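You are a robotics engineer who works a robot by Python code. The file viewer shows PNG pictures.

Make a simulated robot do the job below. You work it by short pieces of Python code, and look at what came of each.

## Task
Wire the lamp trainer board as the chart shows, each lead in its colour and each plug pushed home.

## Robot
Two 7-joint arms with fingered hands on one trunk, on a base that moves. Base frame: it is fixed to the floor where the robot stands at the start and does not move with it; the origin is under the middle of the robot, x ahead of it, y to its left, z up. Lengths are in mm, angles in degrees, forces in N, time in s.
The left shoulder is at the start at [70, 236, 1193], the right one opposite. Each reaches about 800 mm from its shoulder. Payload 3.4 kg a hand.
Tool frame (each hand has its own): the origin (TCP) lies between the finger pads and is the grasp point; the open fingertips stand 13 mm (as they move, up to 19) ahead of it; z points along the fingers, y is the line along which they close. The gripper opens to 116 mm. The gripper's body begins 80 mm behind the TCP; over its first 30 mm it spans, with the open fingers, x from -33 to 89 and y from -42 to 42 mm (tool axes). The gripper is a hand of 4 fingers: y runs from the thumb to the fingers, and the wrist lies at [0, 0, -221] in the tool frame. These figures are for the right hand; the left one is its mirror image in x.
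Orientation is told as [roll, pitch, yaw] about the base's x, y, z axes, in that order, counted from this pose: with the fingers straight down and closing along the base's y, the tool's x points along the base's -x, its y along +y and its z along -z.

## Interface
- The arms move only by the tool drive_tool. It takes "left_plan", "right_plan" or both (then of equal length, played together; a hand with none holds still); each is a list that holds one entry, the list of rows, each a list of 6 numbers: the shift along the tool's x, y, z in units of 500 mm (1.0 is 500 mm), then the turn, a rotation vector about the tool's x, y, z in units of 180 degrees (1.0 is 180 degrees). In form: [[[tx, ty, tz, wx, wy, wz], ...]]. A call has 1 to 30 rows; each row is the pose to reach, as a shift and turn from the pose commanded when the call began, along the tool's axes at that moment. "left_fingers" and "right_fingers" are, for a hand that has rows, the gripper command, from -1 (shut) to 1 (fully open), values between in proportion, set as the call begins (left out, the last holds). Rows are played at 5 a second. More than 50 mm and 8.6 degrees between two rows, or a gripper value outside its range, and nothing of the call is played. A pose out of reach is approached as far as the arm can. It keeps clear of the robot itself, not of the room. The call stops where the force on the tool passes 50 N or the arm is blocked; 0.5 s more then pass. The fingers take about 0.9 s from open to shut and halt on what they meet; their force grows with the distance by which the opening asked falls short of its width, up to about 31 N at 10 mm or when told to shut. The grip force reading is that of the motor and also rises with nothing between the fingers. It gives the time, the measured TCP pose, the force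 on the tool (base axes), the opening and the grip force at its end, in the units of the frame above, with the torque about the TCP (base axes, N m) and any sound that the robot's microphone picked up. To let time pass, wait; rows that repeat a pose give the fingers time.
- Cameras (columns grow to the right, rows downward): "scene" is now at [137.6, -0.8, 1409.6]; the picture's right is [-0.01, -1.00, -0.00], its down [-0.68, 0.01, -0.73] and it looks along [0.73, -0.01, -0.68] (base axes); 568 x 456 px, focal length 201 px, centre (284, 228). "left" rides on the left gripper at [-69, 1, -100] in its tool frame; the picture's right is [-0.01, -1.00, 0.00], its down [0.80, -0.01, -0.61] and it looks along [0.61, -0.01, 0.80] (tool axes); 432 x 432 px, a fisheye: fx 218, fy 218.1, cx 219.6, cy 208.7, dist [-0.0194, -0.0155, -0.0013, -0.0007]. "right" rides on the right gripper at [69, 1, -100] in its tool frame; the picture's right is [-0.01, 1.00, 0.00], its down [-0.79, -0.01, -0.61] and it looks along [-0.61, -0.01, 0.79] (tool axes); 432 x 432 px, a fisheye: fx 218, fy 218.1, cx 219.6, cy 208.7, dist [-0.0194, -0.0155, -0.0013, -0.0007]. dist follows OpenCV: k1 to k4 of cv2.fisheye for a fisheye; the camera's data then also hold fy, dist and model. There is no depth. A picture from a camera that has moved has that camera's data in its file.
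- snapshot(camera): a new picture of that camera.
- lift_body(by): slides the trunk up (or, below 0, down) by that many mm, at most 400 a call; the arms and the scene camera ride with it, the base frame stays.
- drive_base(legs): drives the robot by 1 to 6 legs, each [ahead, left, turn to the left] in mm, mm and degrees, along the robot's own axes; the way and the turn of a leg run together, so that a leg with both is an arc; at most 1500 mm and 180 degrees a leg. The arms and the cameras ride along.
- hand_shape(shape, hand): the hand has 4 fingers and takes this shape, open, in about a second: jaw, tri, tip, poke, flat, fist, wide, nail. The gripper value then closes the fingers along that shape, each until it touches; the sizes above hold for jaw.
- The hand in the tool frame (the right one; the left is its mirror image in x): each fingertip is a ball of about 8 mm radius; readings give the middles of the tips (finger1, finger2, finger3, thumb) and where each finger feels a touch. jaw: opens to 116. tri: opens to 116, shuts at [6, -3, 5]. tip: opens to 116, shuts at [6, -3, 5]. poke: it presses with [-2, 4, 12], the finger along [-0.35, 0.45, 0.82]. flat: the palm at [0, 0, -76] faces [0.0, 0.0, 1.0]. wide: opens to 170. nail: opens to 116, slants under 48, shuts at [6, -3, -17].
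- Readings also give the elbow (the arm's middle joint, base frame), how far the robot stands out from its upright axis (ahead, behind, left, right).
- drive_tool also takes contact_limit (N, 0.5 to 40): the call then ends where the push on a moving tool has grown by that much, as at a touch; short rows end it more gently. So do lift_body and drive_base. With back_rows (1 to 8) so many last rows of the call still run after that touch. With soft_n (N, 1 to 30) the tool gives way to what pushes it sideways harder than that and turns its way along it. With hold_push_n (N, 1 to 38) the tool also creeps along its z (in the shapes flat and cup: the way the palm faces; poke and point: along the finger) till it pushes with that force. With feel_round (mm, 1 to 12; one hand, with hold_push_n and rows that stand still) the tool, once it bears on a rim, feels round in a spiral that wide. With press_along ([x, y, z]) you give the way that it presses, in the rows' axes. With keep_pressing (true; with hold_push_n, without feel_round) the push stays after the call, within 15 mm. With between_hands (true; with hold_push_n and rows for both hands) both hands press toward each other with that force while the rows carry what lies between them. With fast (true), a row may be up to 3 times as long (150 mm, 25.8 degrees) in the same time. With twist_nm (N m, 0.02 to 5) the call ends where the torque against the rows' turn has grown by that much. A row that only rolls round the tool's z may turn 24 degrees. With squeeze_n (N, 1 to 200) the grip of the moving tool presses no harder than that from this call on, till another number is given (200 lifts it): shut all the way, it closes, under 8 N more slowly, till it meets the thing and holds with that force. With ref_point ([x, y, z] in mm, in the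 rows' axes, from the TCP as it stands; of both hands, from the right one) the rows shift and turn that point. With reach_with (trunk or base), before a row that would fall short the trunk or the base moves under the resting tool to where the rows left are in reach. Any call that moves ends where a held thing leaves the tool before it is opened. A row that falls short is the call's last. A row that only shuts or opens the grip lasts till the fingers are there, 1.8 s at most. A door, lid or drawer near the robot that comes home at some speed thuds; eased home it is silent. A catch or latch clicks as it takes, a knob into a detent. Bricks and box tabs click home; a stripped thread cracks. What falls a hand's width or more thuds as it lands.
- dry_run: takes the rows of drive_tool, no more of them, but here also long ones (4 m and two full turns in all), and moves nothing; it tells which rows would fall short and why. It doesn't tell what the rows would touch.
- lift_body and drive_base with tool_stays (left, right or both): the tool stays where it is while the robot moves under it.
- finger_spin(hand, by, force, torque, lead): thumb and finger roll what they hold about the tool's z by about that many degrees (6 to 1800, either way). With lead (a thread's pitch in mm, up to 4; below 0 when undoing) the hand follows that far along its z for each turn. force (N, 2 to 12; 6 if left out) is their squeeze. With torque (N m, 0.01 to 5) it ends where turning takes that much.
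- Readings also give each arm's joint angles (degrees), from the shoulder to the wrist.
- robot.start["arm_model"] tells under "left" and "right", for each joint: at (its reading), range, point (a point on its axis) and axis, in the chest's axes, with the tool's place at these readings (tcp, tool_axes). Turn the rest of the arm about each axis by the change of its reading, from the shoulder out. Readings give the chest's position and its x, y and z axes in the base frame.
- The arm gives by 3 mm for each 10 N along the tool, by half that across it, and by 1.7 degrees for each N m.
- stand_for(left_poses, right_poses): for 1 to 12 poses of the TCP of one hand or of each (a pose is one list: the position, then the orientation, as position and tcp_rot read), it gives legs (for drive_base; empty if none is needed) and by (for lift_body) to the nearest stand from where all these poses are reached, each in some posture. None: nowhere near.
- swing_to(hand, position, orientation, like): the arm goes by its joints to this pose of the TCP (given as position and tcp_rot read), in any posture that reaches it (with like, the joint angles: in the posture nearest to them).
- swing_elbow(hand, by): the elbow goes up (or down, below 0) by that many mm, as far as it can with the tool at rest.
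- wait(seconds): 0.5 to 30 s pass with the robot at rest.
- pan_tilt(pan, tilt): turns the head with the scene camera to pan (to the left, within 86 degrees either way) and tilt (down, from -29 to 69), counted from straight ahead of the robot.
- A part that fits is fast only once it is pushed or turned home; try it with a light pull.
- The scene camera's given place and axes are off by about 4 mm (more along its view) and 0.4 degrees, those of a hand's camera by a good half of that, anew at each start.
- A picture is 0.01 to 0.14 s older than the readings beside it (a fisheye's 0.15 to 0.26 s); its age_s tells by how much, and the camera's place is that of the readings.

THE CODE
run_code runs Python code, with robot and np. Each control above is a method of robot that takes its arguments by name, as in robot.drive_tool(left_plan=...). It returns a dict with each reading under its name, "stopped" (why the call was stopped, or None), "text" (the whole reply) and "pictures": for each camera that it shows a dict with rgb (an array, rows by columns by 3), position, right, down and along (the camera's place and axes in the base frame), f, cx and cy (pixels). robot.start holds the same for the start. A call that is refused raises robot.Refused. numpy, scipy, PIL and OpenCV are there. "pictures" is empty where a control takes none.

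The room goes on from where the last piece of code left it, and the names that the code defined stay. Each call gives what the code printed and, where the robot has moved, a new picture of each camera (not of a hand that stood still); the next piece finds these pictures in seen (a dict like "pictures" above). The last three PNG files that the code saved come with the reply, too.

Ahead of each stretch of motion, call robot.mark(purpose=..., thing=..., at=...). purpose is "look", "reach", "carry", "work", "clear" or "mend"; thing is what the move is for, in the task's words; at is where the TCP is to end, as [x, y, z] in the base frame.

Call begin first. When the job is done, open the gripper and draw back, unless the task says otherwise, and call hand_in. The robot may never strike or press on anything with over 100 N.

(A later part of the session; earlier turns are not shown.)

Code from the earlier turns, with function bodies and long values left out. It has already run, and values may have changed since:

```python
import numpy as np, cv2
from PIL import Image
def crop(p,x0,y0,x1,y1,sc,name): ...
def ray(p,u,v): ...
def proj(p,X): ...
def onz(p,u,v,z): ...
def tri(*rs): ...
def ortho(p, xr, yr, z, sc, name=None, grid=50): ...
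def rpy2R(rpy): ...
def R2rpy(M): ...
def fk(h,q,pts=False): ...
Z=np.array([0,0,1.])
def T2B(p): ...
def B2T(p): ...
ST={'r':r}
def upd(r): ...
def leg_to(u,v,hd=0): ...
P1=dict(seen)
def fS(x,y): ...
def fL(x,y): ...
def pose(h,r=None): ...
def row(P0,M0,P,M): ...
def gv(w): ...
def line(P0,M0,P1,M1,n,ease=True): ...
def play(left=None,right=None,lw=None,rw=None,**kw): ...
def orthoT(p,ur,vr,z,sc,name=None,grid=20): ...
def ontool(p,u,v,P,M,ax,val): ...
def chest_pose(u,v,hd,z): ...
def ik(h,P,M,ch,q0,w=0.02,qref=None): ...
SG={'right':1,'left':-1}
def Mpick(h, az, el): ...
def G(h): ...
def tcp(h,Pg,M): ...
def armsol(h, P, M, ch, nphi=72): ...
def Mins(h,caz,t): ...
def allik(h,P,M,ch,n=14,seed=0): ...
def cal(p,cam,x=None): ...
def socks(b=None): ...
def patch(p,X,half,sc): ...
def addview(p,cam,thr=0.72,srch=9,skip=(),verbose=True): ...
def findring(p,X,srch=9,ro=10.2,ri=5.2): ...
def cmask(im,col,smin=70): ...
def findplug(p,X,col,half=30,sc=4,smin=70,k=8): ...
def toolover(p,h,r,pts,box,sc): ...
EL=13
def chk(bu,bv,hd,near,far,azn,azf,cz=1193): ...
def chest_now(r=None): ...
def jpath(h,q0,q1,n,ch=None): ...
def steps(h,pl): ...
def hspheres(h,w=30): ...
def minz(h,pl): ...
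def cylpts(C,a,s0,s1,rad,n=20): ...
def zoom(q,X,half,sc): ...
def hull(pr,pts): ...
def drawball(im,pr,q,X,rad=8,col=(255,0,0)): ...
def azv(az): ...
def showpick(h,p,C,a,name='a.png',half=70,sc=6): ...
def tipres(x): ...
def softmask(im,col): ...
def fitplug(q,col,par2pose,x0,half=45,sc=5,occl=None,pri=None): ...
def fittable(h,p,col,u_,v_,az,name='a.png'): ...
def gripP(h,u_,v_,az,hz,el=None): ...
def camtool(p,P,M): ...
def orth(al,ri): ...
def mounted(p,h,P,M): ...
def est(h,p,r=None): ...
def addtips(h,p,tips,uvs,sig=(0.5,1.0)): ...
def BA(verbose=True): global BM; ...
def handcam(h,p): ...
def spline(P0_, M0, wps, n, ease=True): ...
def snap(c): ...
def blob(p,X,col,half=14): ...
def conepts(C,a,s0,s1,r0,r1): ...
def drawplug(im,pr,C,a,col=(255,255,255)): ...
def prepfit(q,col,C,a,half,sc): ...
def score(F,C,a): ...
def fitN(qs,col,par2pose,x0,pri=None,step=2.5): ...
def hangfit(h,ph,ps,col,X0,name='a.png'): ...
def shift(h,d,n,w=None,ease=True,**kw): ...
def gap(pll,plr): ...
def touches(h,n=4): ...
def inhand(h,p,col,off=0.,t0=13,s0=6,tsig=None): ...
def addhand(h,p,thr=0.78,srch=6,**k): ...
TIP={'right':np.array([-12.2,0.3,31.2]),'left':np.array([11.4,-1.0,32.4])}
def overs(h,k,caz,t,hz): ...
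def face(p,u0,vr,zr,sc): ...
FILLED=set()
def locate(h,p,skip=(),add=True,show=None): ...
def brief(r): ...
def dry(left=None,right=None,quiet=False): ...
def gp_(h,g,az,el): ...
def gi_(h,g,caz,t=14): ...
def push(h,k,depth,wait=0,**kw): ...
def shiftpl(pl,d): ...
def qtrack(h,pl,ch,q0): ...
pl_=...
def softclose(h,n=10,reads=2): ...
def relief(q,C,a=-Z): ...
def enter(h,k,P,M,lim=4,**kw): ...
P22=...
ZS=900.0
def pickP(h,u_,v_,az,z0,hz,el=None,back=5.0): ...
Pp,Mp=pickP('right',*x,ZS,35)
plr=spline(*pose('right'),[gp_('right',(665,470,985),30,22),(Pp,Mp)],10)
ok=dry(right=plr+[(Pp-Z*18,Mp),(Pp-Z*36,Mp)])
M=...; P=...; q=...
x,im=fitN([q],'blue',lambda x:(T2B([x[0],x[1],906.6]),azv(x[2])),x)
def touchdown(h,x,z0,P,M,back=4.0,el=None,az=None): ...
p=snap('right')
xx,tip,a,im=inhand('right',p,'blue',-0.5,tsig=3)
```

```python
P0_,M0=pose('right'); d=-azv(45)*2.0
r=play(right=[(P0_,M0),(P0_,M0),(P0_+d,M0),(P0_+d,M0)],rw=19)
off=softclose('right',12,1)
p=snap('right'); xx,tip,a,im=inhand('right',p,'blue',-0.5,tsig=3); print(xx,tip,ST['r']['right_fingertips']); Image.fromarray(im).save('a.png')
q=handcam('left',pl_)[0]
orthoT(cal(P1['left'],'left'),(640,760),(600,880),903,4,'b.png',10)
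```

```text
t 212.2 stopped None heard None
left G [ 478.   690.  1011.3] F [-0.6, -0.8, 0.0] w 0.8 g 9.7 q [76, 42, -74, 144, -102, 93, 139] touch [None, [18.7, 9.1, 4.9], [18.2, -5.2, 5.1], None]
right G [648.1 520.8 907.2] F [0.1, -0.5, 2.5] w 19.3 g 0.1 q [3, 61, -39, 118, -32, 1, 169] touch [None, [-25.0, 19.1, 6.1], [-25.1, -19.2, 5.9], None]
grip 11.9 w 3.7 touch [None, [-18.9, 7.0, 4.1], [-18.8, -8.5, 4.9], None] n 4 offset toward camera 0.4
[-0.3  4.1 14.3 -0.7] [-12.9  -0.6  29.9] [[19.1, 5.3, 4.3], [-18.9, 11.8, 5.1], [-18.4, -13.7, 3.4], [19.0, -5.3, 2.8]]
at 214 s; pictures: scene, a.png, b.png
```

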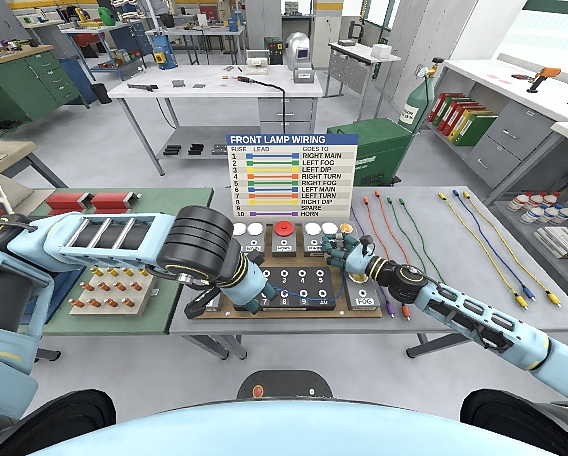

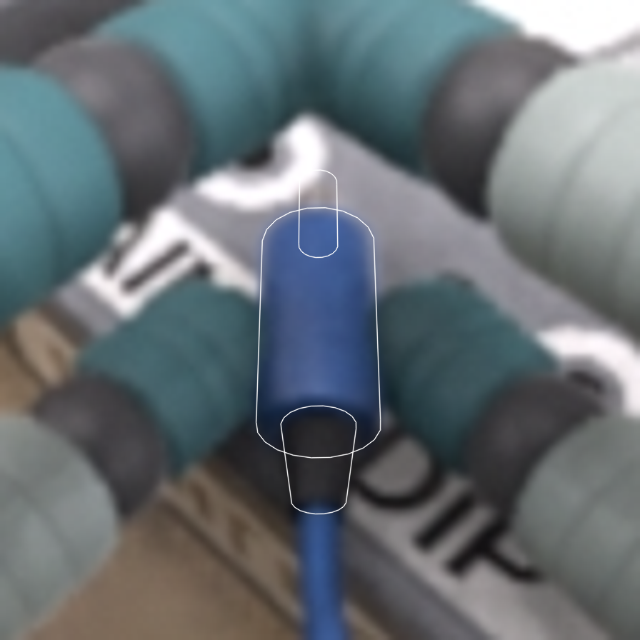

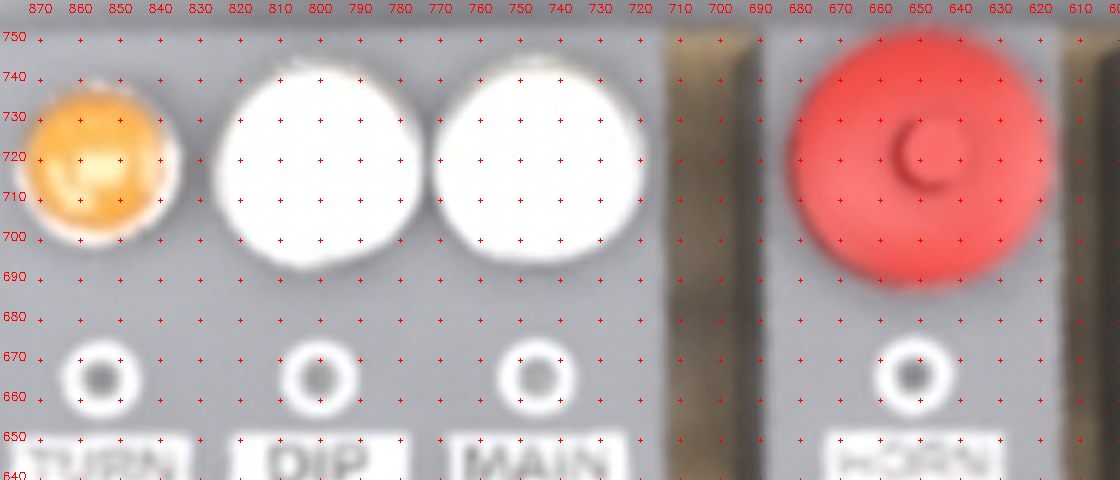

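```python
TIP['right']=np.array([-12.9,-0.6,29.9])
Pr,Mr=overs('right','RM',60,10.5,20)
P,M=pose('right'); g=B2T(P+M@G('right'))
plr=spline(P,M,[gp_('right',g+[0,0,22],45,17),gp_('right',(660,540,960),52,60),(Pr,Mr)],16); print(steps('right',plr),minz('right',plr))
if dry(right=plr):
    robot.mark(purpose="mend",thing="blue plug to right main",at=list(Pr))
    r=play(right=plr)
    p=snap('right'); x,tip,a,im=inhand('right',p,'blue',0,tsig=3); print(x,tip)
    P,M=locate('right',p,show='a.png'); print('tip - socket',B2T(P+M@TIP['right']-socks()['RM']))
```

```text
(np.float64(20.936638841896983), np.float64(6.3050535201170765)) [71, 77, 83, 88, 92, 96, 99, 102, 103, 103, 103, 101, 98, 95, 88, 81]
t 218.1 stopped None heard None
left G [ 477.4  690.8 1009.5] F [0.4, -0.3, 0.1] w 0.8 g 10.0 q [76, 42, -74, 144, -102, 93, 140] touch [None, [19.6, 9.5, 5.2], [17.9, -4.9, 4.5], None]
right G [666.4 552.3 945.1] F [1.1, 0.8, 0.4] w 3.7 g 12.0 q [101, 13, -114, 74, 106, -83, 87] touch [None, [-19.1, 6.9, 3.8], [-18.7, -7.4, 3.7], None]
[-0.3  3.6 15.3  0.6] [-12.1   0.   29.2]
rings ['2', '7', '3', '8', '4', '9', 'H'] corr [-0.4  0.   1.1] [0.03, -0.02, -0.04] rms px 0.12
tip - socket [-0.5  0.4 19.5]
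at 218 s; pictures: scene, right, a.png
```

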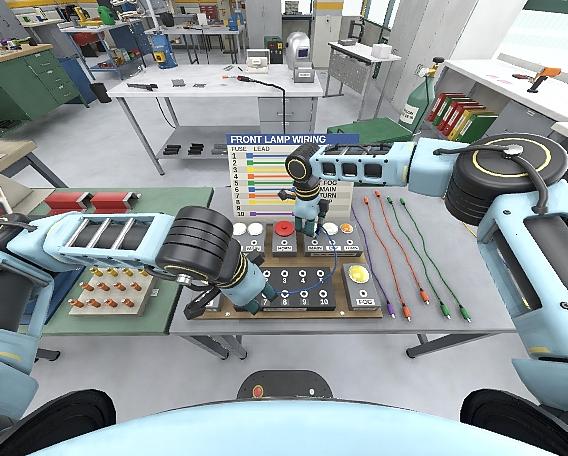

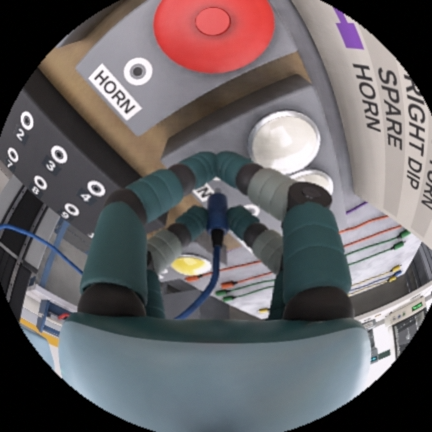

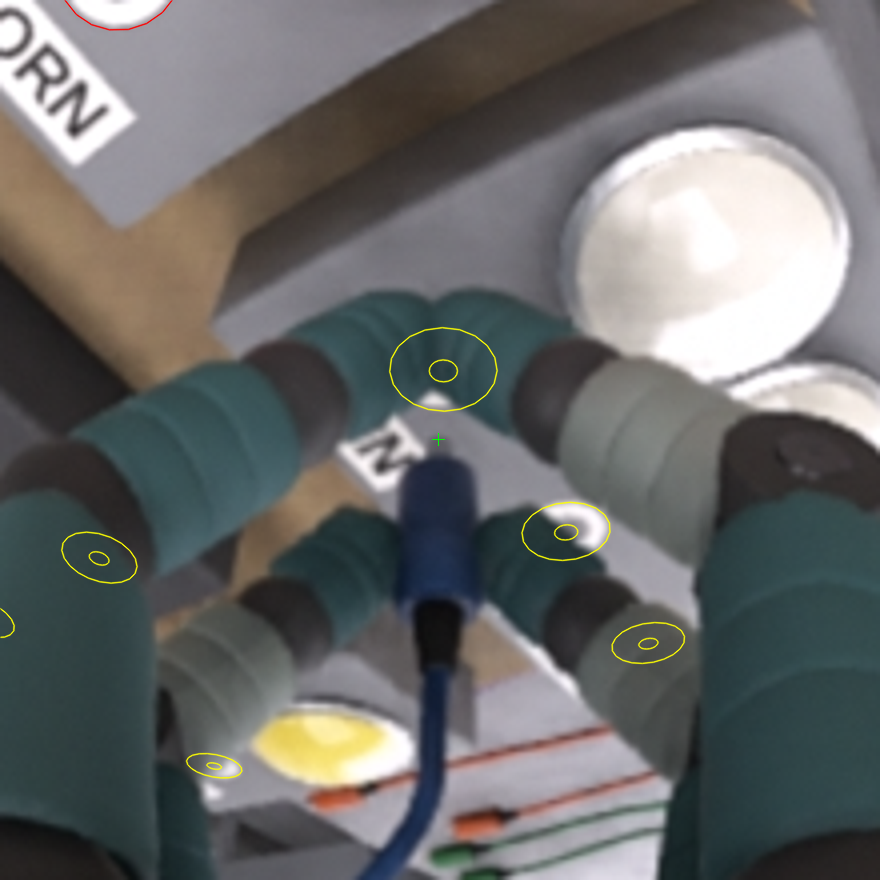

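```python
TIP['right']=np.array([-12.6,-0.2,29.7])
p,e=enter('right','RM',P,M); crop(p,150,110,290,260,6,'a.png'); x,tip,a,im=inhand('right',p,'blue',0,tsig=3); print(x,tip)
```

```text
t 220.5 stopped stopped in row 9 (right hand): the force on the tool changed by as much as was asked; the commanded pose now lies on the row's line, as far along as the tool got heard None
left G [ 477.9  690.9 1009.3] F [0.1, 0.3, -0.3] w 0.8 g 9.8 q [76, 42, -74, 144, -101, 93, 140] touch [None, [18.8, 9.4, 4.4], [17.8, -5.7, 4.7], None]
right G [666.6 551.3 921.8] F [-0.1, 0.5, -0.1] w 3.4 g 11.9 q [100, 12, -117, 73, 106, -80, 87] touch [None, [-18.2, 6.0, 4.2], [-18.5, -6.7, 4.5], None]
rings ['2', '3', '8', '4', '9', 'H'] corr [ 0.1 -0.2 -0.4] [-0.05, -0.05, 0.01] rms px 0.12
tip - socket [ 0.1 -0.3 -4.2]
[-0.5  3.3 16.1 -0.4] [-11.8  -0.7  28.8]
at 221 s; pictures: scene, right, a.png
```

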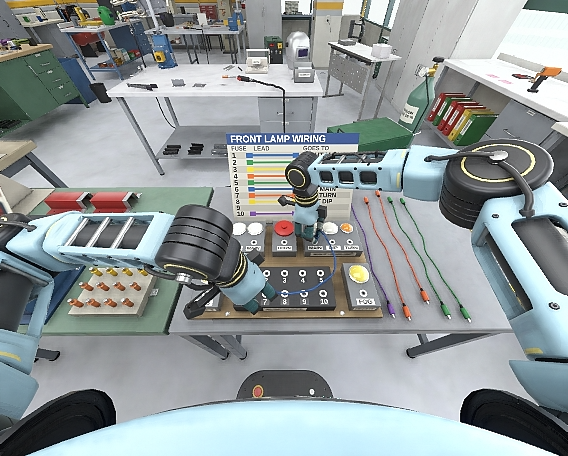

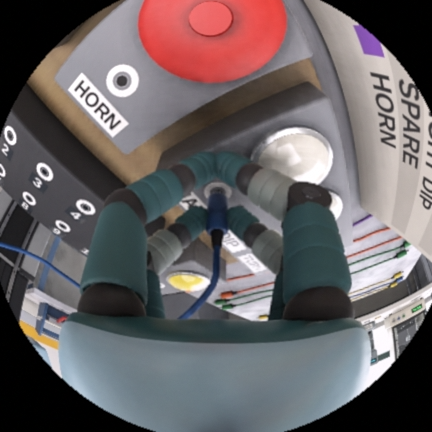

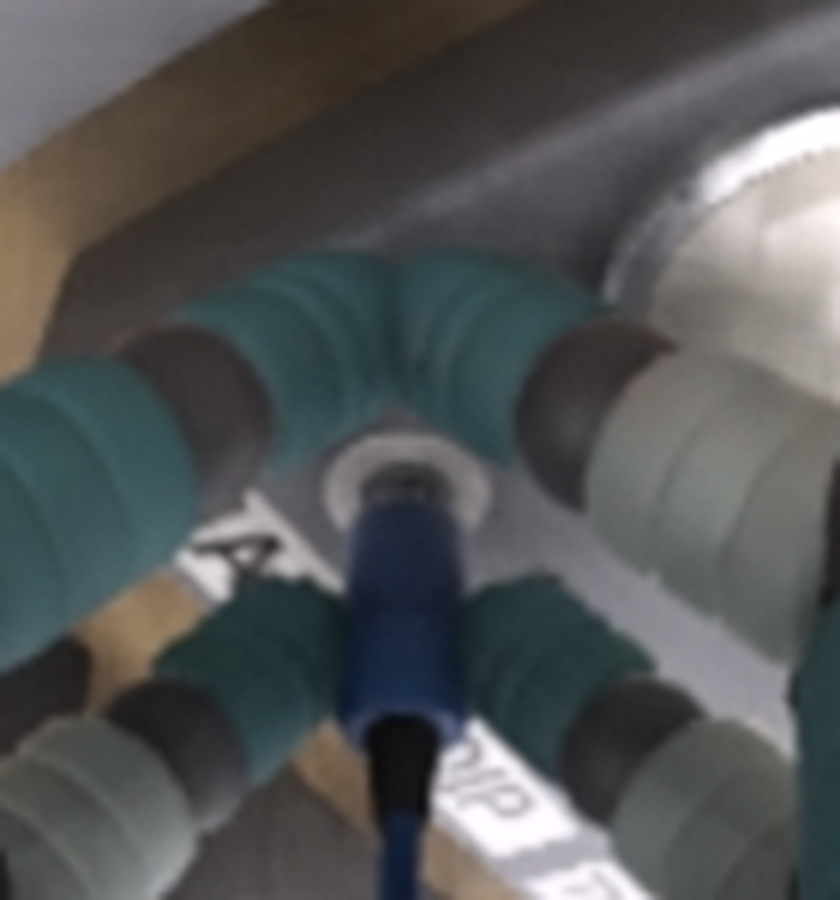

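```python
p,e=push('right','RM',3.8,wait=1,right_fingers=-1,squeeze_n=200); crop(p,150,110,290,260,6,'a.png')
```

```text
t 222.5 stopped None heard snap
left G [ 476.5  691.3 1010.9] F [0.7, 0.3, 0.0] w 0.8 g 9.7 q [76, 42, -74, 144, -101, 93, 140] touch [None, [18.8, 8.9, 4.5], [17.8, -5.2, 4.7], None]
right G [666.1 551.7 915.1] F [1.7, -0.9, 14.3] w 4.4 g 30.9 q [99, 11, -117, 72, 106, -80, 86] touch [None, [-19.3, 6.8, 4.2], [-19.4, -7.1, 4.5], None]
down 6.8
rings ['3', '8', '4', '9', 'H'] corr [ 0.6 -0.3  0.3] [0.01, 0.01, 0.01] rms px 0.07
tip - socket [  0.2  -0.4 -10.1]
at 222 s; pictures: scene, right, a.png
```

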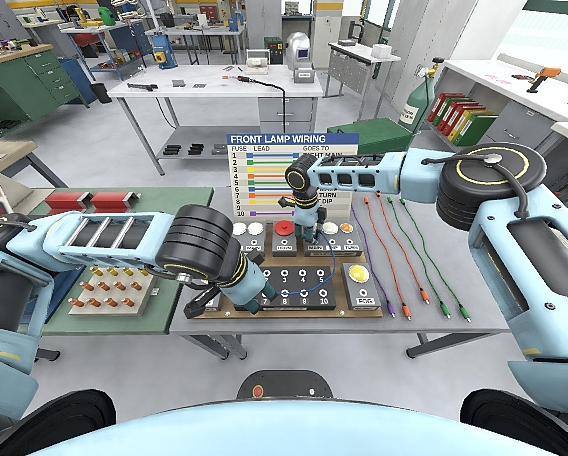

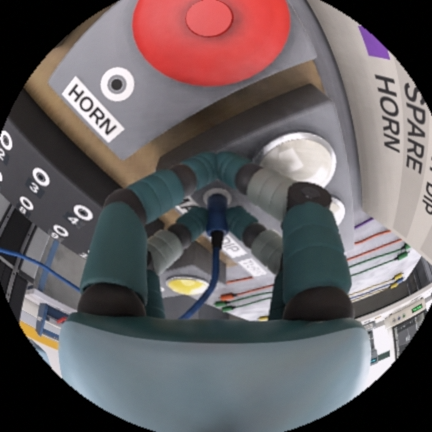

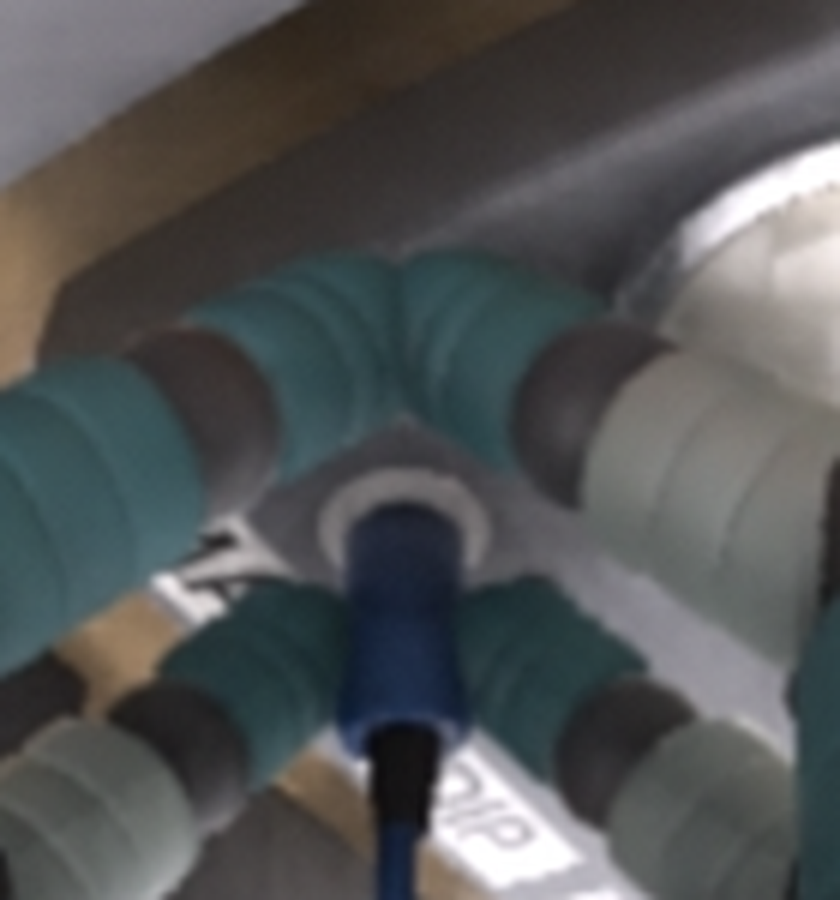

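```python
FILLED.add('RM')
def leave(h,caz,wps,n,unload=7):
    P,M=pose(h); c=azv(caz)
    pl=[(P+Z*a,M) for a in(unload*.5,unload,unload,unload+2)]
    return pl+spline(P+Z*(unload+2),M,[(P+Z*(unload+32)+c*16,M),(P+Z*(unload+85)+c*35,M)]+[(p_+Z*unload,m_) for p_,m_ in wps],n)
plr=leave('right',60,[gp_('right',(740,450,1070),25,65),gp_('right',(770,260,1050),0,22)],22)
Pl,Ml=overs('left','1',125,11.5,20)
P,M=pose('left'); pll=[(P,M)]*14+spline(P,M,[(Pl+Z*45+T2B([-15,-10,0]),Ml),(Pl,Ml)],12)
print(gap(pll,plr)[0],steps('right',plr))
if dry(left=pll,right=plr):
    robot.mark(purpose="clear",thing="blue plug in right main",at=list(plr[-1][0]))
    r=play(left=pll,right=plr,rw=30)
    p=snap('left'); x,tip,a,im=inhand('left',p,'blue',1.2,tsig=3); print(x,tip)
    P,M=locate('left',p,show='a.png'); print('tip - socket',B2T(P+M@TIP['left']-socks()['1']))
```

```text
[181, 181, 181, 180, 178, 176, 176, 177, 178, 184, 196, 213, 233, 255, 275, 294, 312, 323, 335, 349, 364, 380, 397, 413, 428, 441] (np.float64(26.413120651641012), np.float64(6.117204367063949))
t 228.9 stopped None heard None
left G [564.2 745.9 947.1] F [0.2, 0.4, -0.9] w 0.8 g 9.8 q [68, 53, -77, 129, -107, 84, 110] touch [None, [19.0, 9.1, 5.0], [18.4, -4.7, 5.0], None]
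right G [ 768.3  258.7 1049.2] F [-0.1, 0.2, 0.8] w 30.1 g 0.0 q [105, 86, -116, 115, 22, -30, 164] touch None
[ 2.3  4.3 15.7  2.2] [10.6  3.3 29.5]
rings ['6', '7', 'LD', 'LT', 'H'] corr [-0.2 -0.  -0.6] [-0.01, 0.06, 0.07] rms px 0.14
tip - socket [ 1.4 -2.2 20.5]
at 229 s; pictures: scene, right, left, a.png
```

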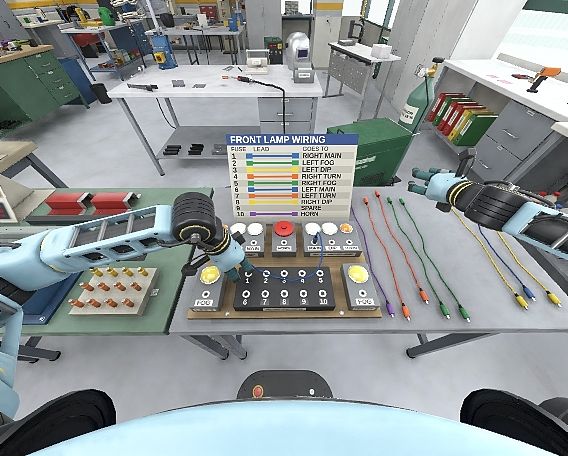

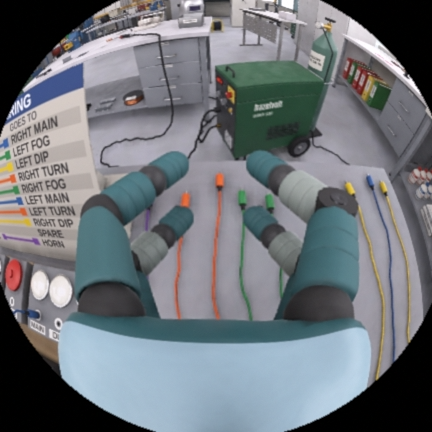

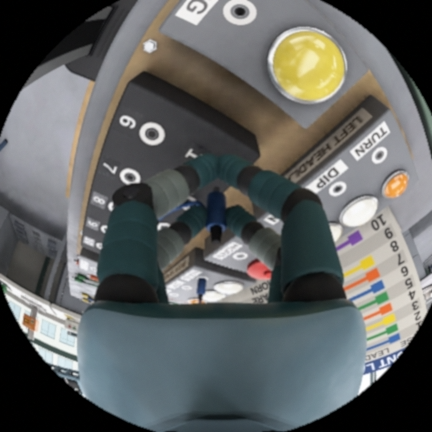

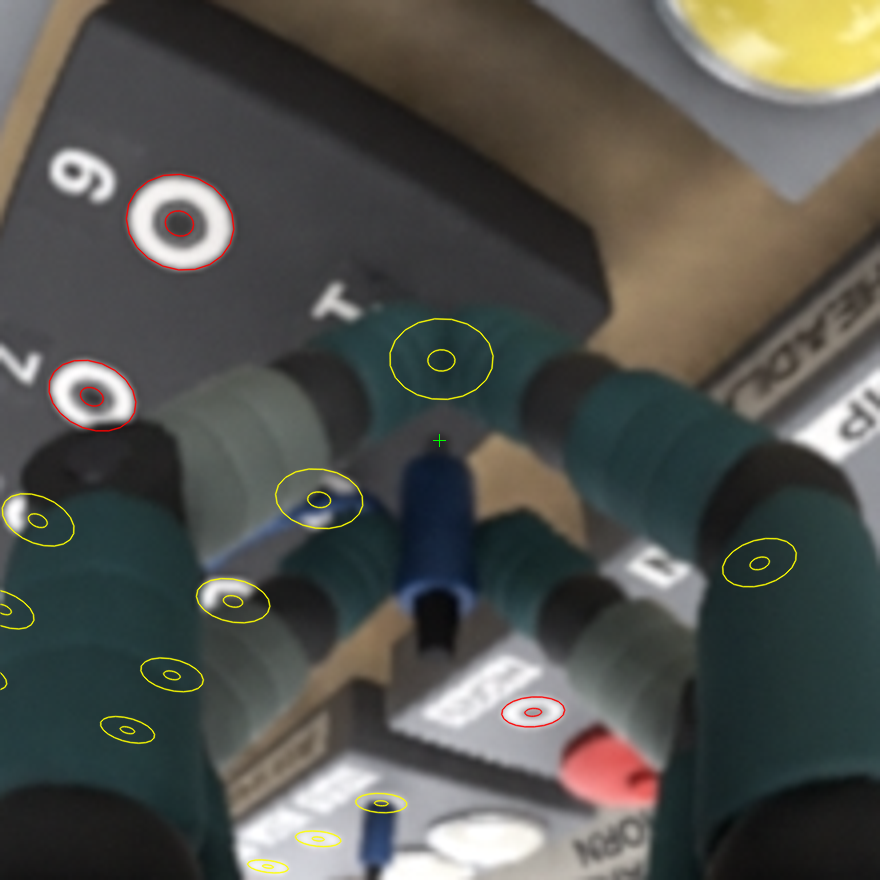

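```python
P23=dict(scene=snap('scene'),left=p)
crop(P23['scene'],215,215,375,320,8,'a.png'); crop(p,60,150,260,330,6,'b.png')
```

```text
at 229 s; pictures: a.png, b.png
```

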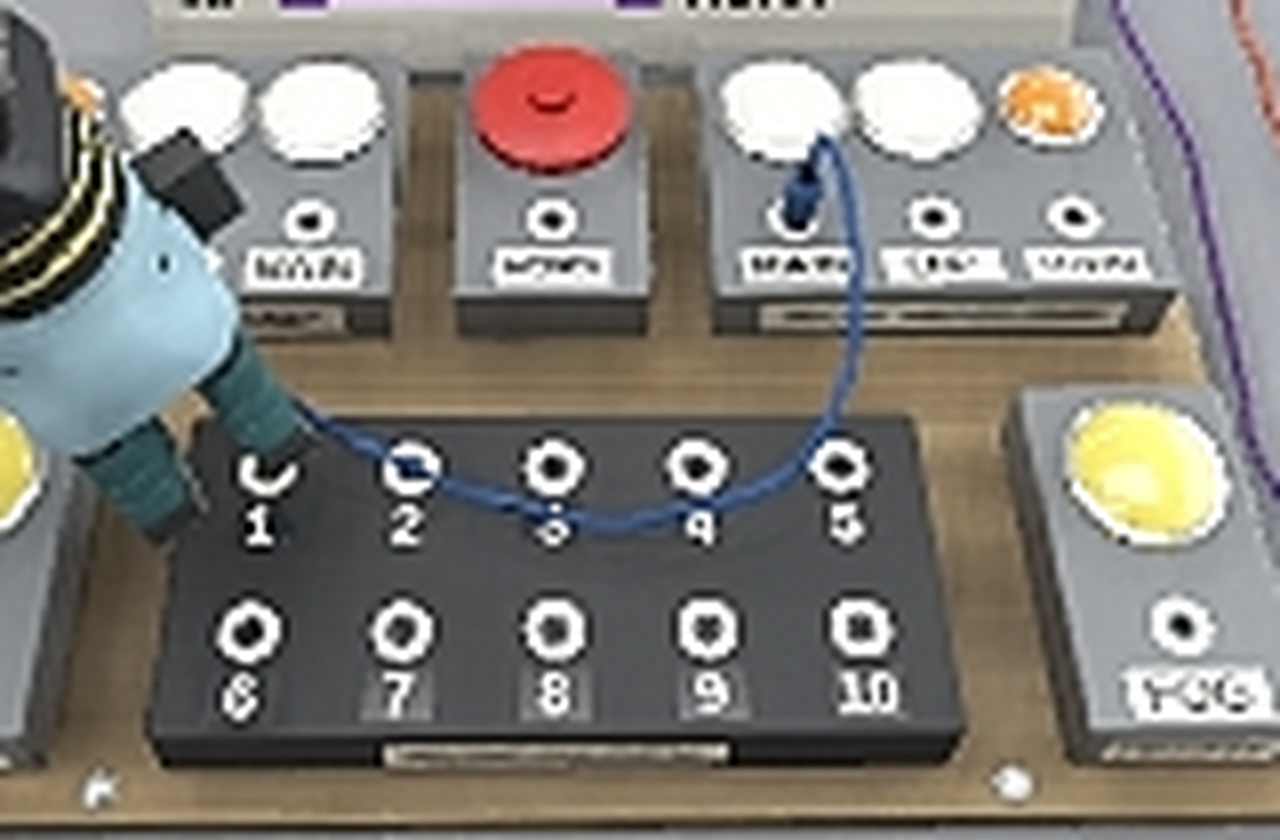

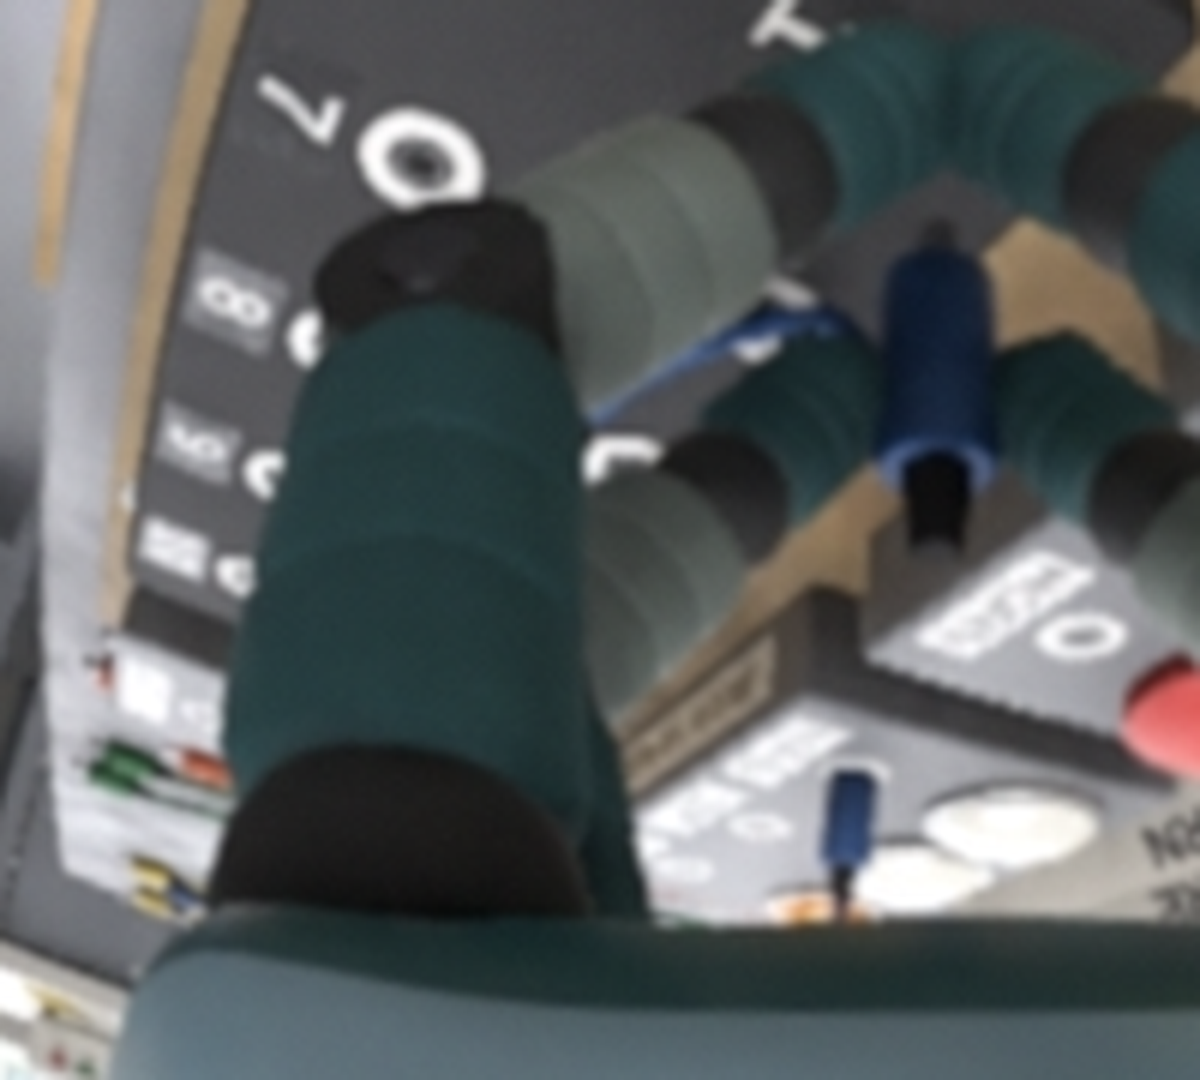

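```python
P,M=pose('left'); Pl,Ml=overs('left','1',125,11.5,18)
pll=spline(P,M,[gi_('left',(610,830,975),110,12),gi_('left',(628,905,965),100,12),gi_('left',(622,830,945),105,12),gi_('left',(600,765,944),118,12),(Pl,Ml)],22)
print(steps('left',pll))
if dry(left=pll):
    robot.mark(purpose="carry",thing="blue lead's other plug to fuse 1",at=list(Pl))
    r=play(left=pll)
    p=snap('left'); x,tip,a,im=inhand('left',p,'blue',1.2,tsig=2); print(x,tip)
    P,M=locate('left',p,show='b.png'); print('tip - socket',B2T(P+M@TIP['left']-socks()['1'])); crop(snap('scene'),215,215,375,320,8,'a.png')
```

```text
(np.float64(24.68696994425677), np.float64(3.305448622700058))
t 233.7 stopped None heard None
left G [562.4 748.  945.8] F [-0.3, 0.4, -1.0] w 0.8 g 9.9 q [67, 53, -76, 130, -107, 84, 109] touch [None, [18.7, 8.5, 5.5], [19.3, -4.9, 4.7], None]
right G [ 768.3  258.8 1049.5] F [0.1, 0.1, -0.4] w 30.1 g 0.1 q [105, 86, -116, 115, 22, -30, 164] touch None
[ 2.4  4.5 15.9  0.8] [10.5  2.8 29.6]
rings ['6', 'LD', 'LT', 'H', 'LF'] corr [ 0.6  0.6 -0.5] [-0.02, -0.04, -0.21] rms px 0.2
tip - socket [ 0.5  0.2 18.8]
at 234 s; pictures: scene, b.png, a.png
```

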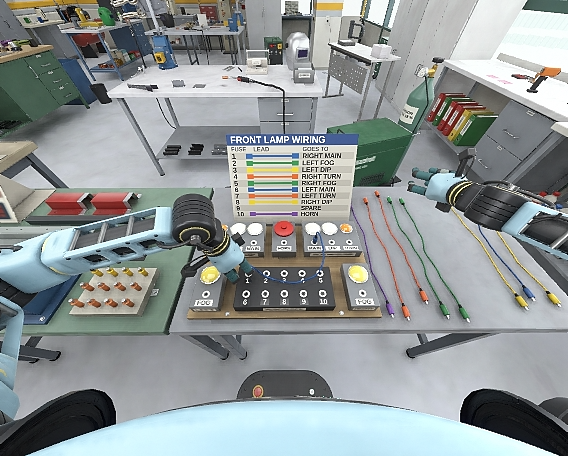

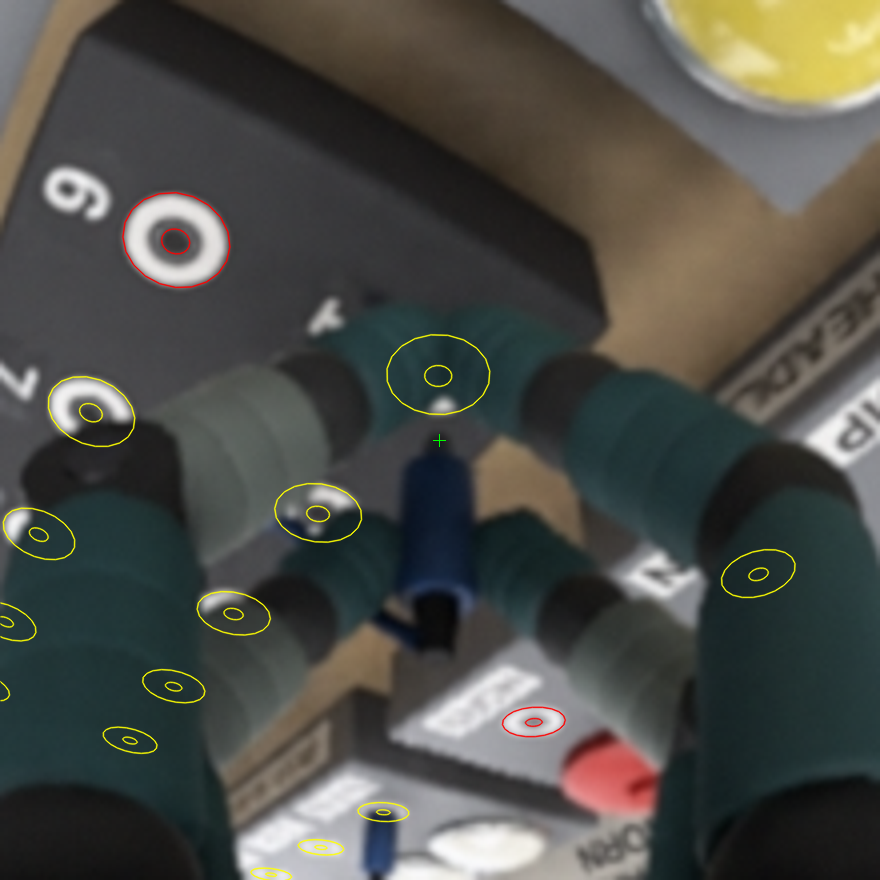

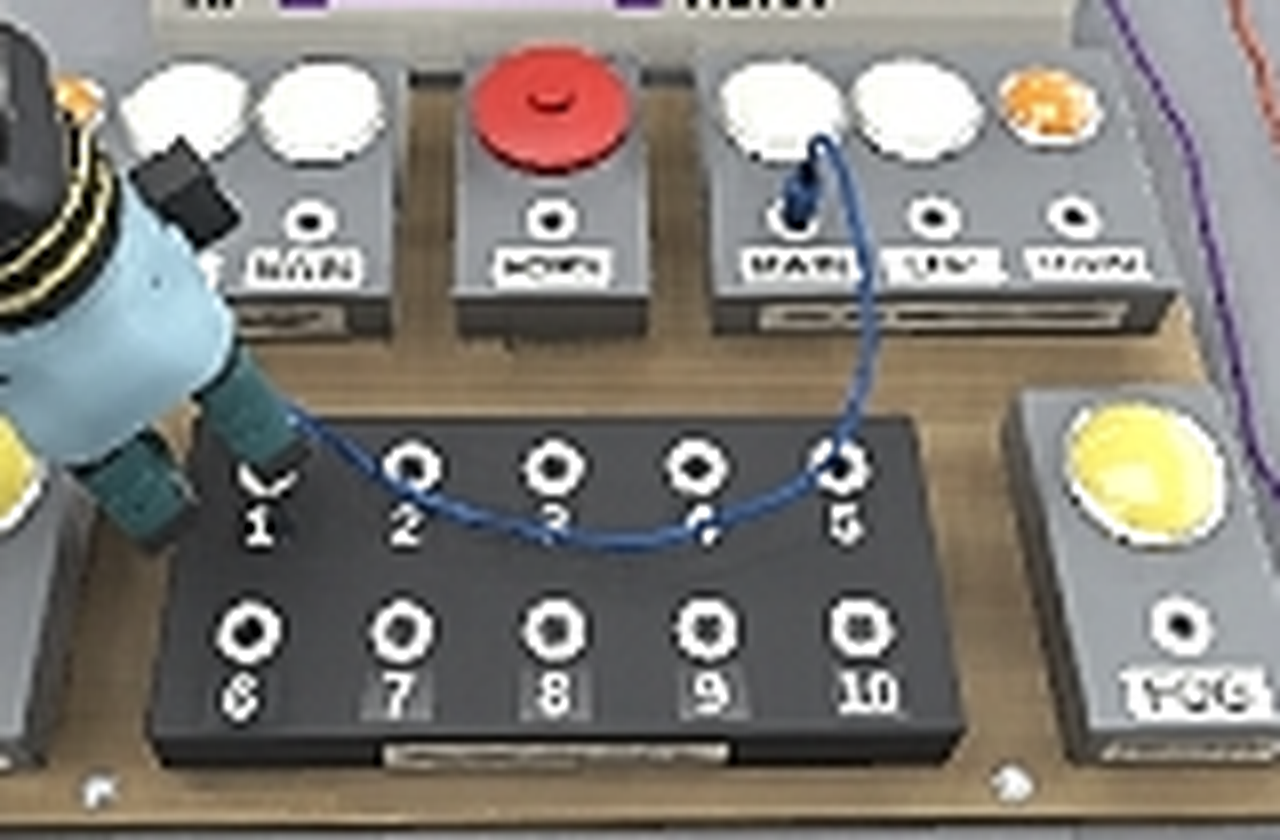

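```python
TIP['left']=np.array([11.2,2.2,30.3]); print(B2T(P+M@TIP['left']-socks()['1']))
p,e=enter('left','1',P,M); crop(p,150,110,290,260,6,'a.png'); x,tip,a,im=inhand('left',p,'blue',1.0,tsig=3); print(x,tip)
```

```text
[-0.3  0.6 19.4]
t 235.9 stopped stopped in row 9 (left hand): the force on the tool changed by as much as was asked; the commanded pose now lies on the row's line, as far along as the tool got heard None
left G [561.9 746.3 924.5] F [1.6, 0.4, -0.4] w 1.0 g 10.5 q [64, 52, -77, 128, -110, 82, 109] touch [None, [19.5, 8.8, 5.4], [17.3, -5.7, 4.7], None]
right G [ 768.7  259.2 1049.3] F [-0.9, 0.5, -0.3] w 30.1 g 0.0 q [105, 86, -116, 115, 22, -30, 164] touch None
rings ['6', 'LD', 'LT', 'H'] corr [-0.3 -0.1 -0.3] [-0.05, 0.01, 0.04] rms px 0.09
tip - socket [-1.3 -1.3 -2.3]
[ 2.4  4.2 17.2 -6. ] [10.2 -0.4 29. ]
at 236 s; pictures: scene, left, a.png
```

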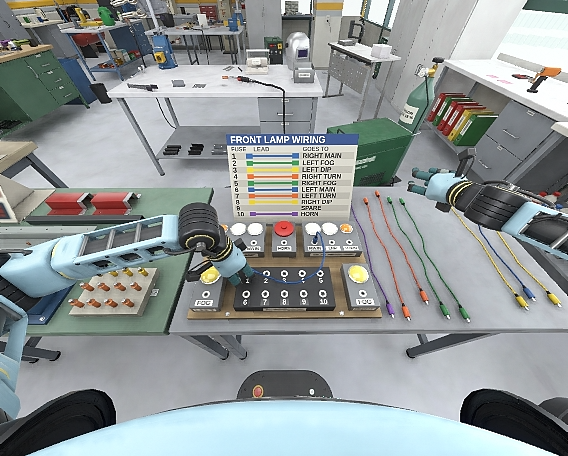

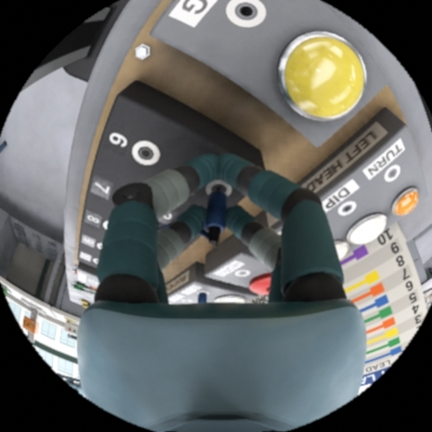

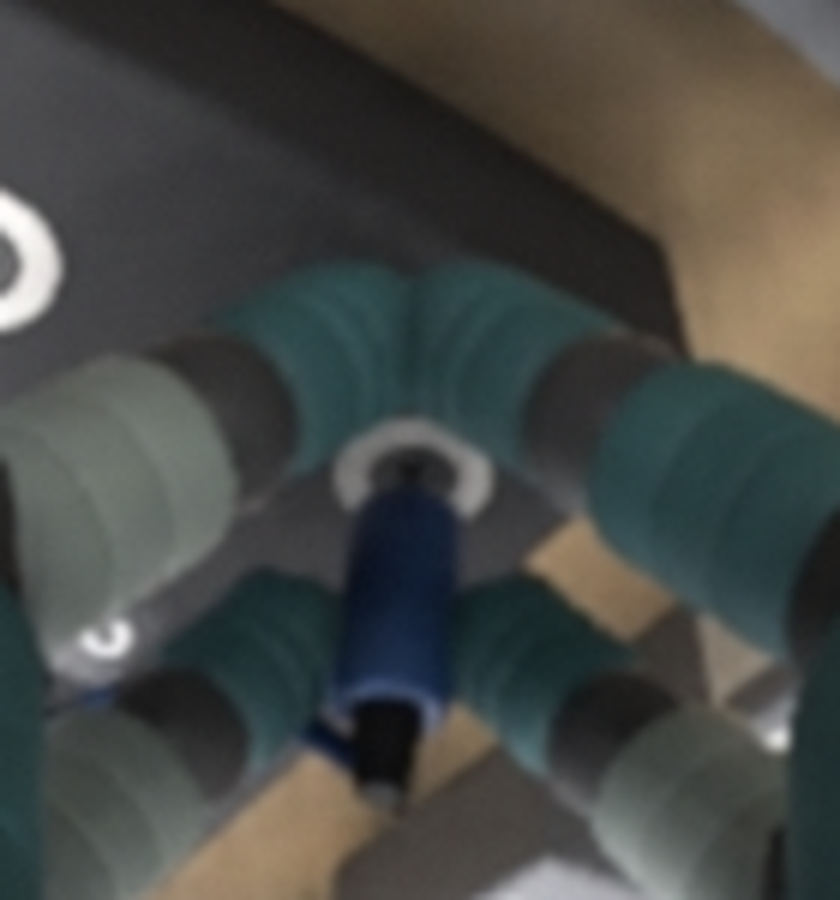

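```python
def push(h,k,p,x,off,depth=3.5,wait=1,sq=200,maxlat=3.0):
    P,M=locate(h,p,add=False); sg=SG[h]
    gt=np.array([-19.*sg+sg*off,x[0],4.3]); e=(P+M@gt-socks()[k])*[1,1,0]; n_=np.linalg.norm(e); lat=-e*min(1,maxlat/max(n_,1e-6)); print('grip off axis',B2T(e))
    P0_,M0=pose(h); d=10-depth+7
    pl=[(P0_+lat*0.7,M0)]*wait+[(P0_+lat-Z*a,M0) for a in np.linspace(0,d,8)[1:]]
    r=play(**{h:pl},contact_limit=17,**{h+'_fingers':-1},squeeze_n=sq); print('down',round(P0_[2]-pose(h)[0][2],1))
    p=snap(h); P,M=locate(h,p,add=False); e=B2T(P+M@TIP[h]-socks()[k]); print('tip - socket',e); return p,e
p,e=push('left','1',p,x,1.0,depth=3,wait=2); crop(p,150,110,290,260,6,'a.png')
```

```text
rings ['6', 'LD', 'LT', 'H'] corr [-0.3 -0.1 -0.3] [-0.05, 0.01, 0.04] rms px 0.09
grip off axis [-0.5 -2.7  0. ]
t 238.1 stopped None heard snap
left G [562.6 748.6 915.9] F [-1.1, -1.2, 14.9] w 2.0 g 31.1 q [63, 53, -78, 128, -112, 81, 108] touch [None, [19.3, 9.1, 4.3], [18.6, -4.9, 4.3], None]
right G [ 767.3  258.9 1049.1] F [0.2, 0.7, -0.3] w 30.1 g 0.2 q [105, 85, -116, 114, 22, -30, 164] touch None
down 8.8
rings ['6', 'LD', 'LT', 'H'] corr [-0.3 -0.4 -0.1] [0.01, 0.01, 0.04] rms px 0.08
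tip - socket [-0.7  0.1 -9.6]
at 238 s; pictures: scene, left, a.png
```

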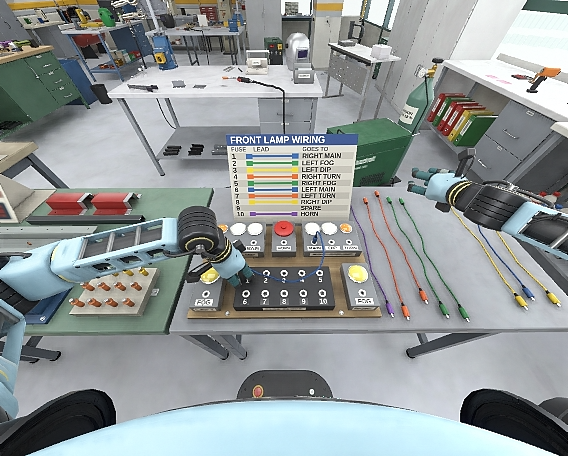

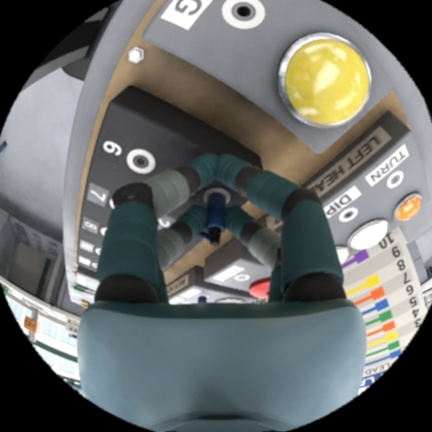

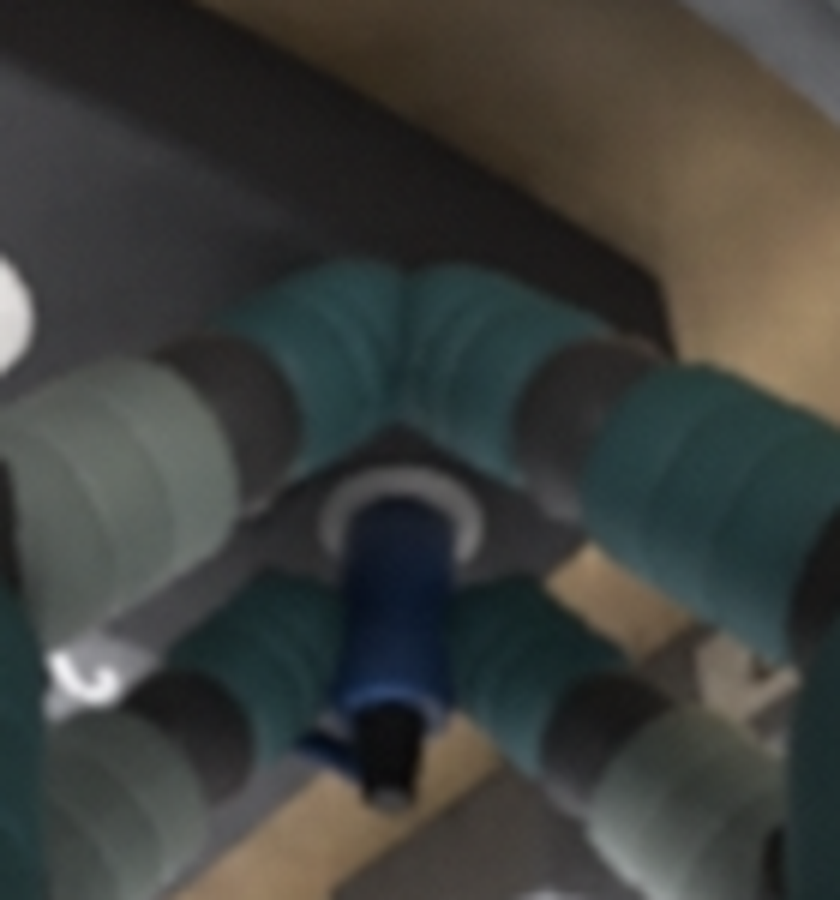

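```python
FILLED.add('1')
pll=leave('left',125,[gi_('left',(600,860,1090),100)],12)
if dry(left=pll):
    robot.mark(purpose="clear",thing="blue plug in fuse 1",at=list(pll[-1][0]))
    r=play(left=pll,lw=30)
    P24=dict(scene=snap('scene'),left=snap('left'),right=snap('right')); crop(P24['scene'],185,205,390,325,6.5,'a.png'); crop(P24['left'],110,80,310,260,6,'b.png')
```

```text
t 241.9 stopped None heard None
left G [ 600.5  859.  1092.4] F [-0.1, 0.2, 0.0] w 30.7 g 0.1 q [77, 65, -57, 114, -79, 100, 60] touch None
right G [ 768.1  259.2 1048.7] F [0.7, -0.6, 0.6] w 30.1 g 0.2 q [105, 86, -116, 115, 22, -30, 164] touch None
at 242 s; pictures: scene, left, a.png, b.png
```

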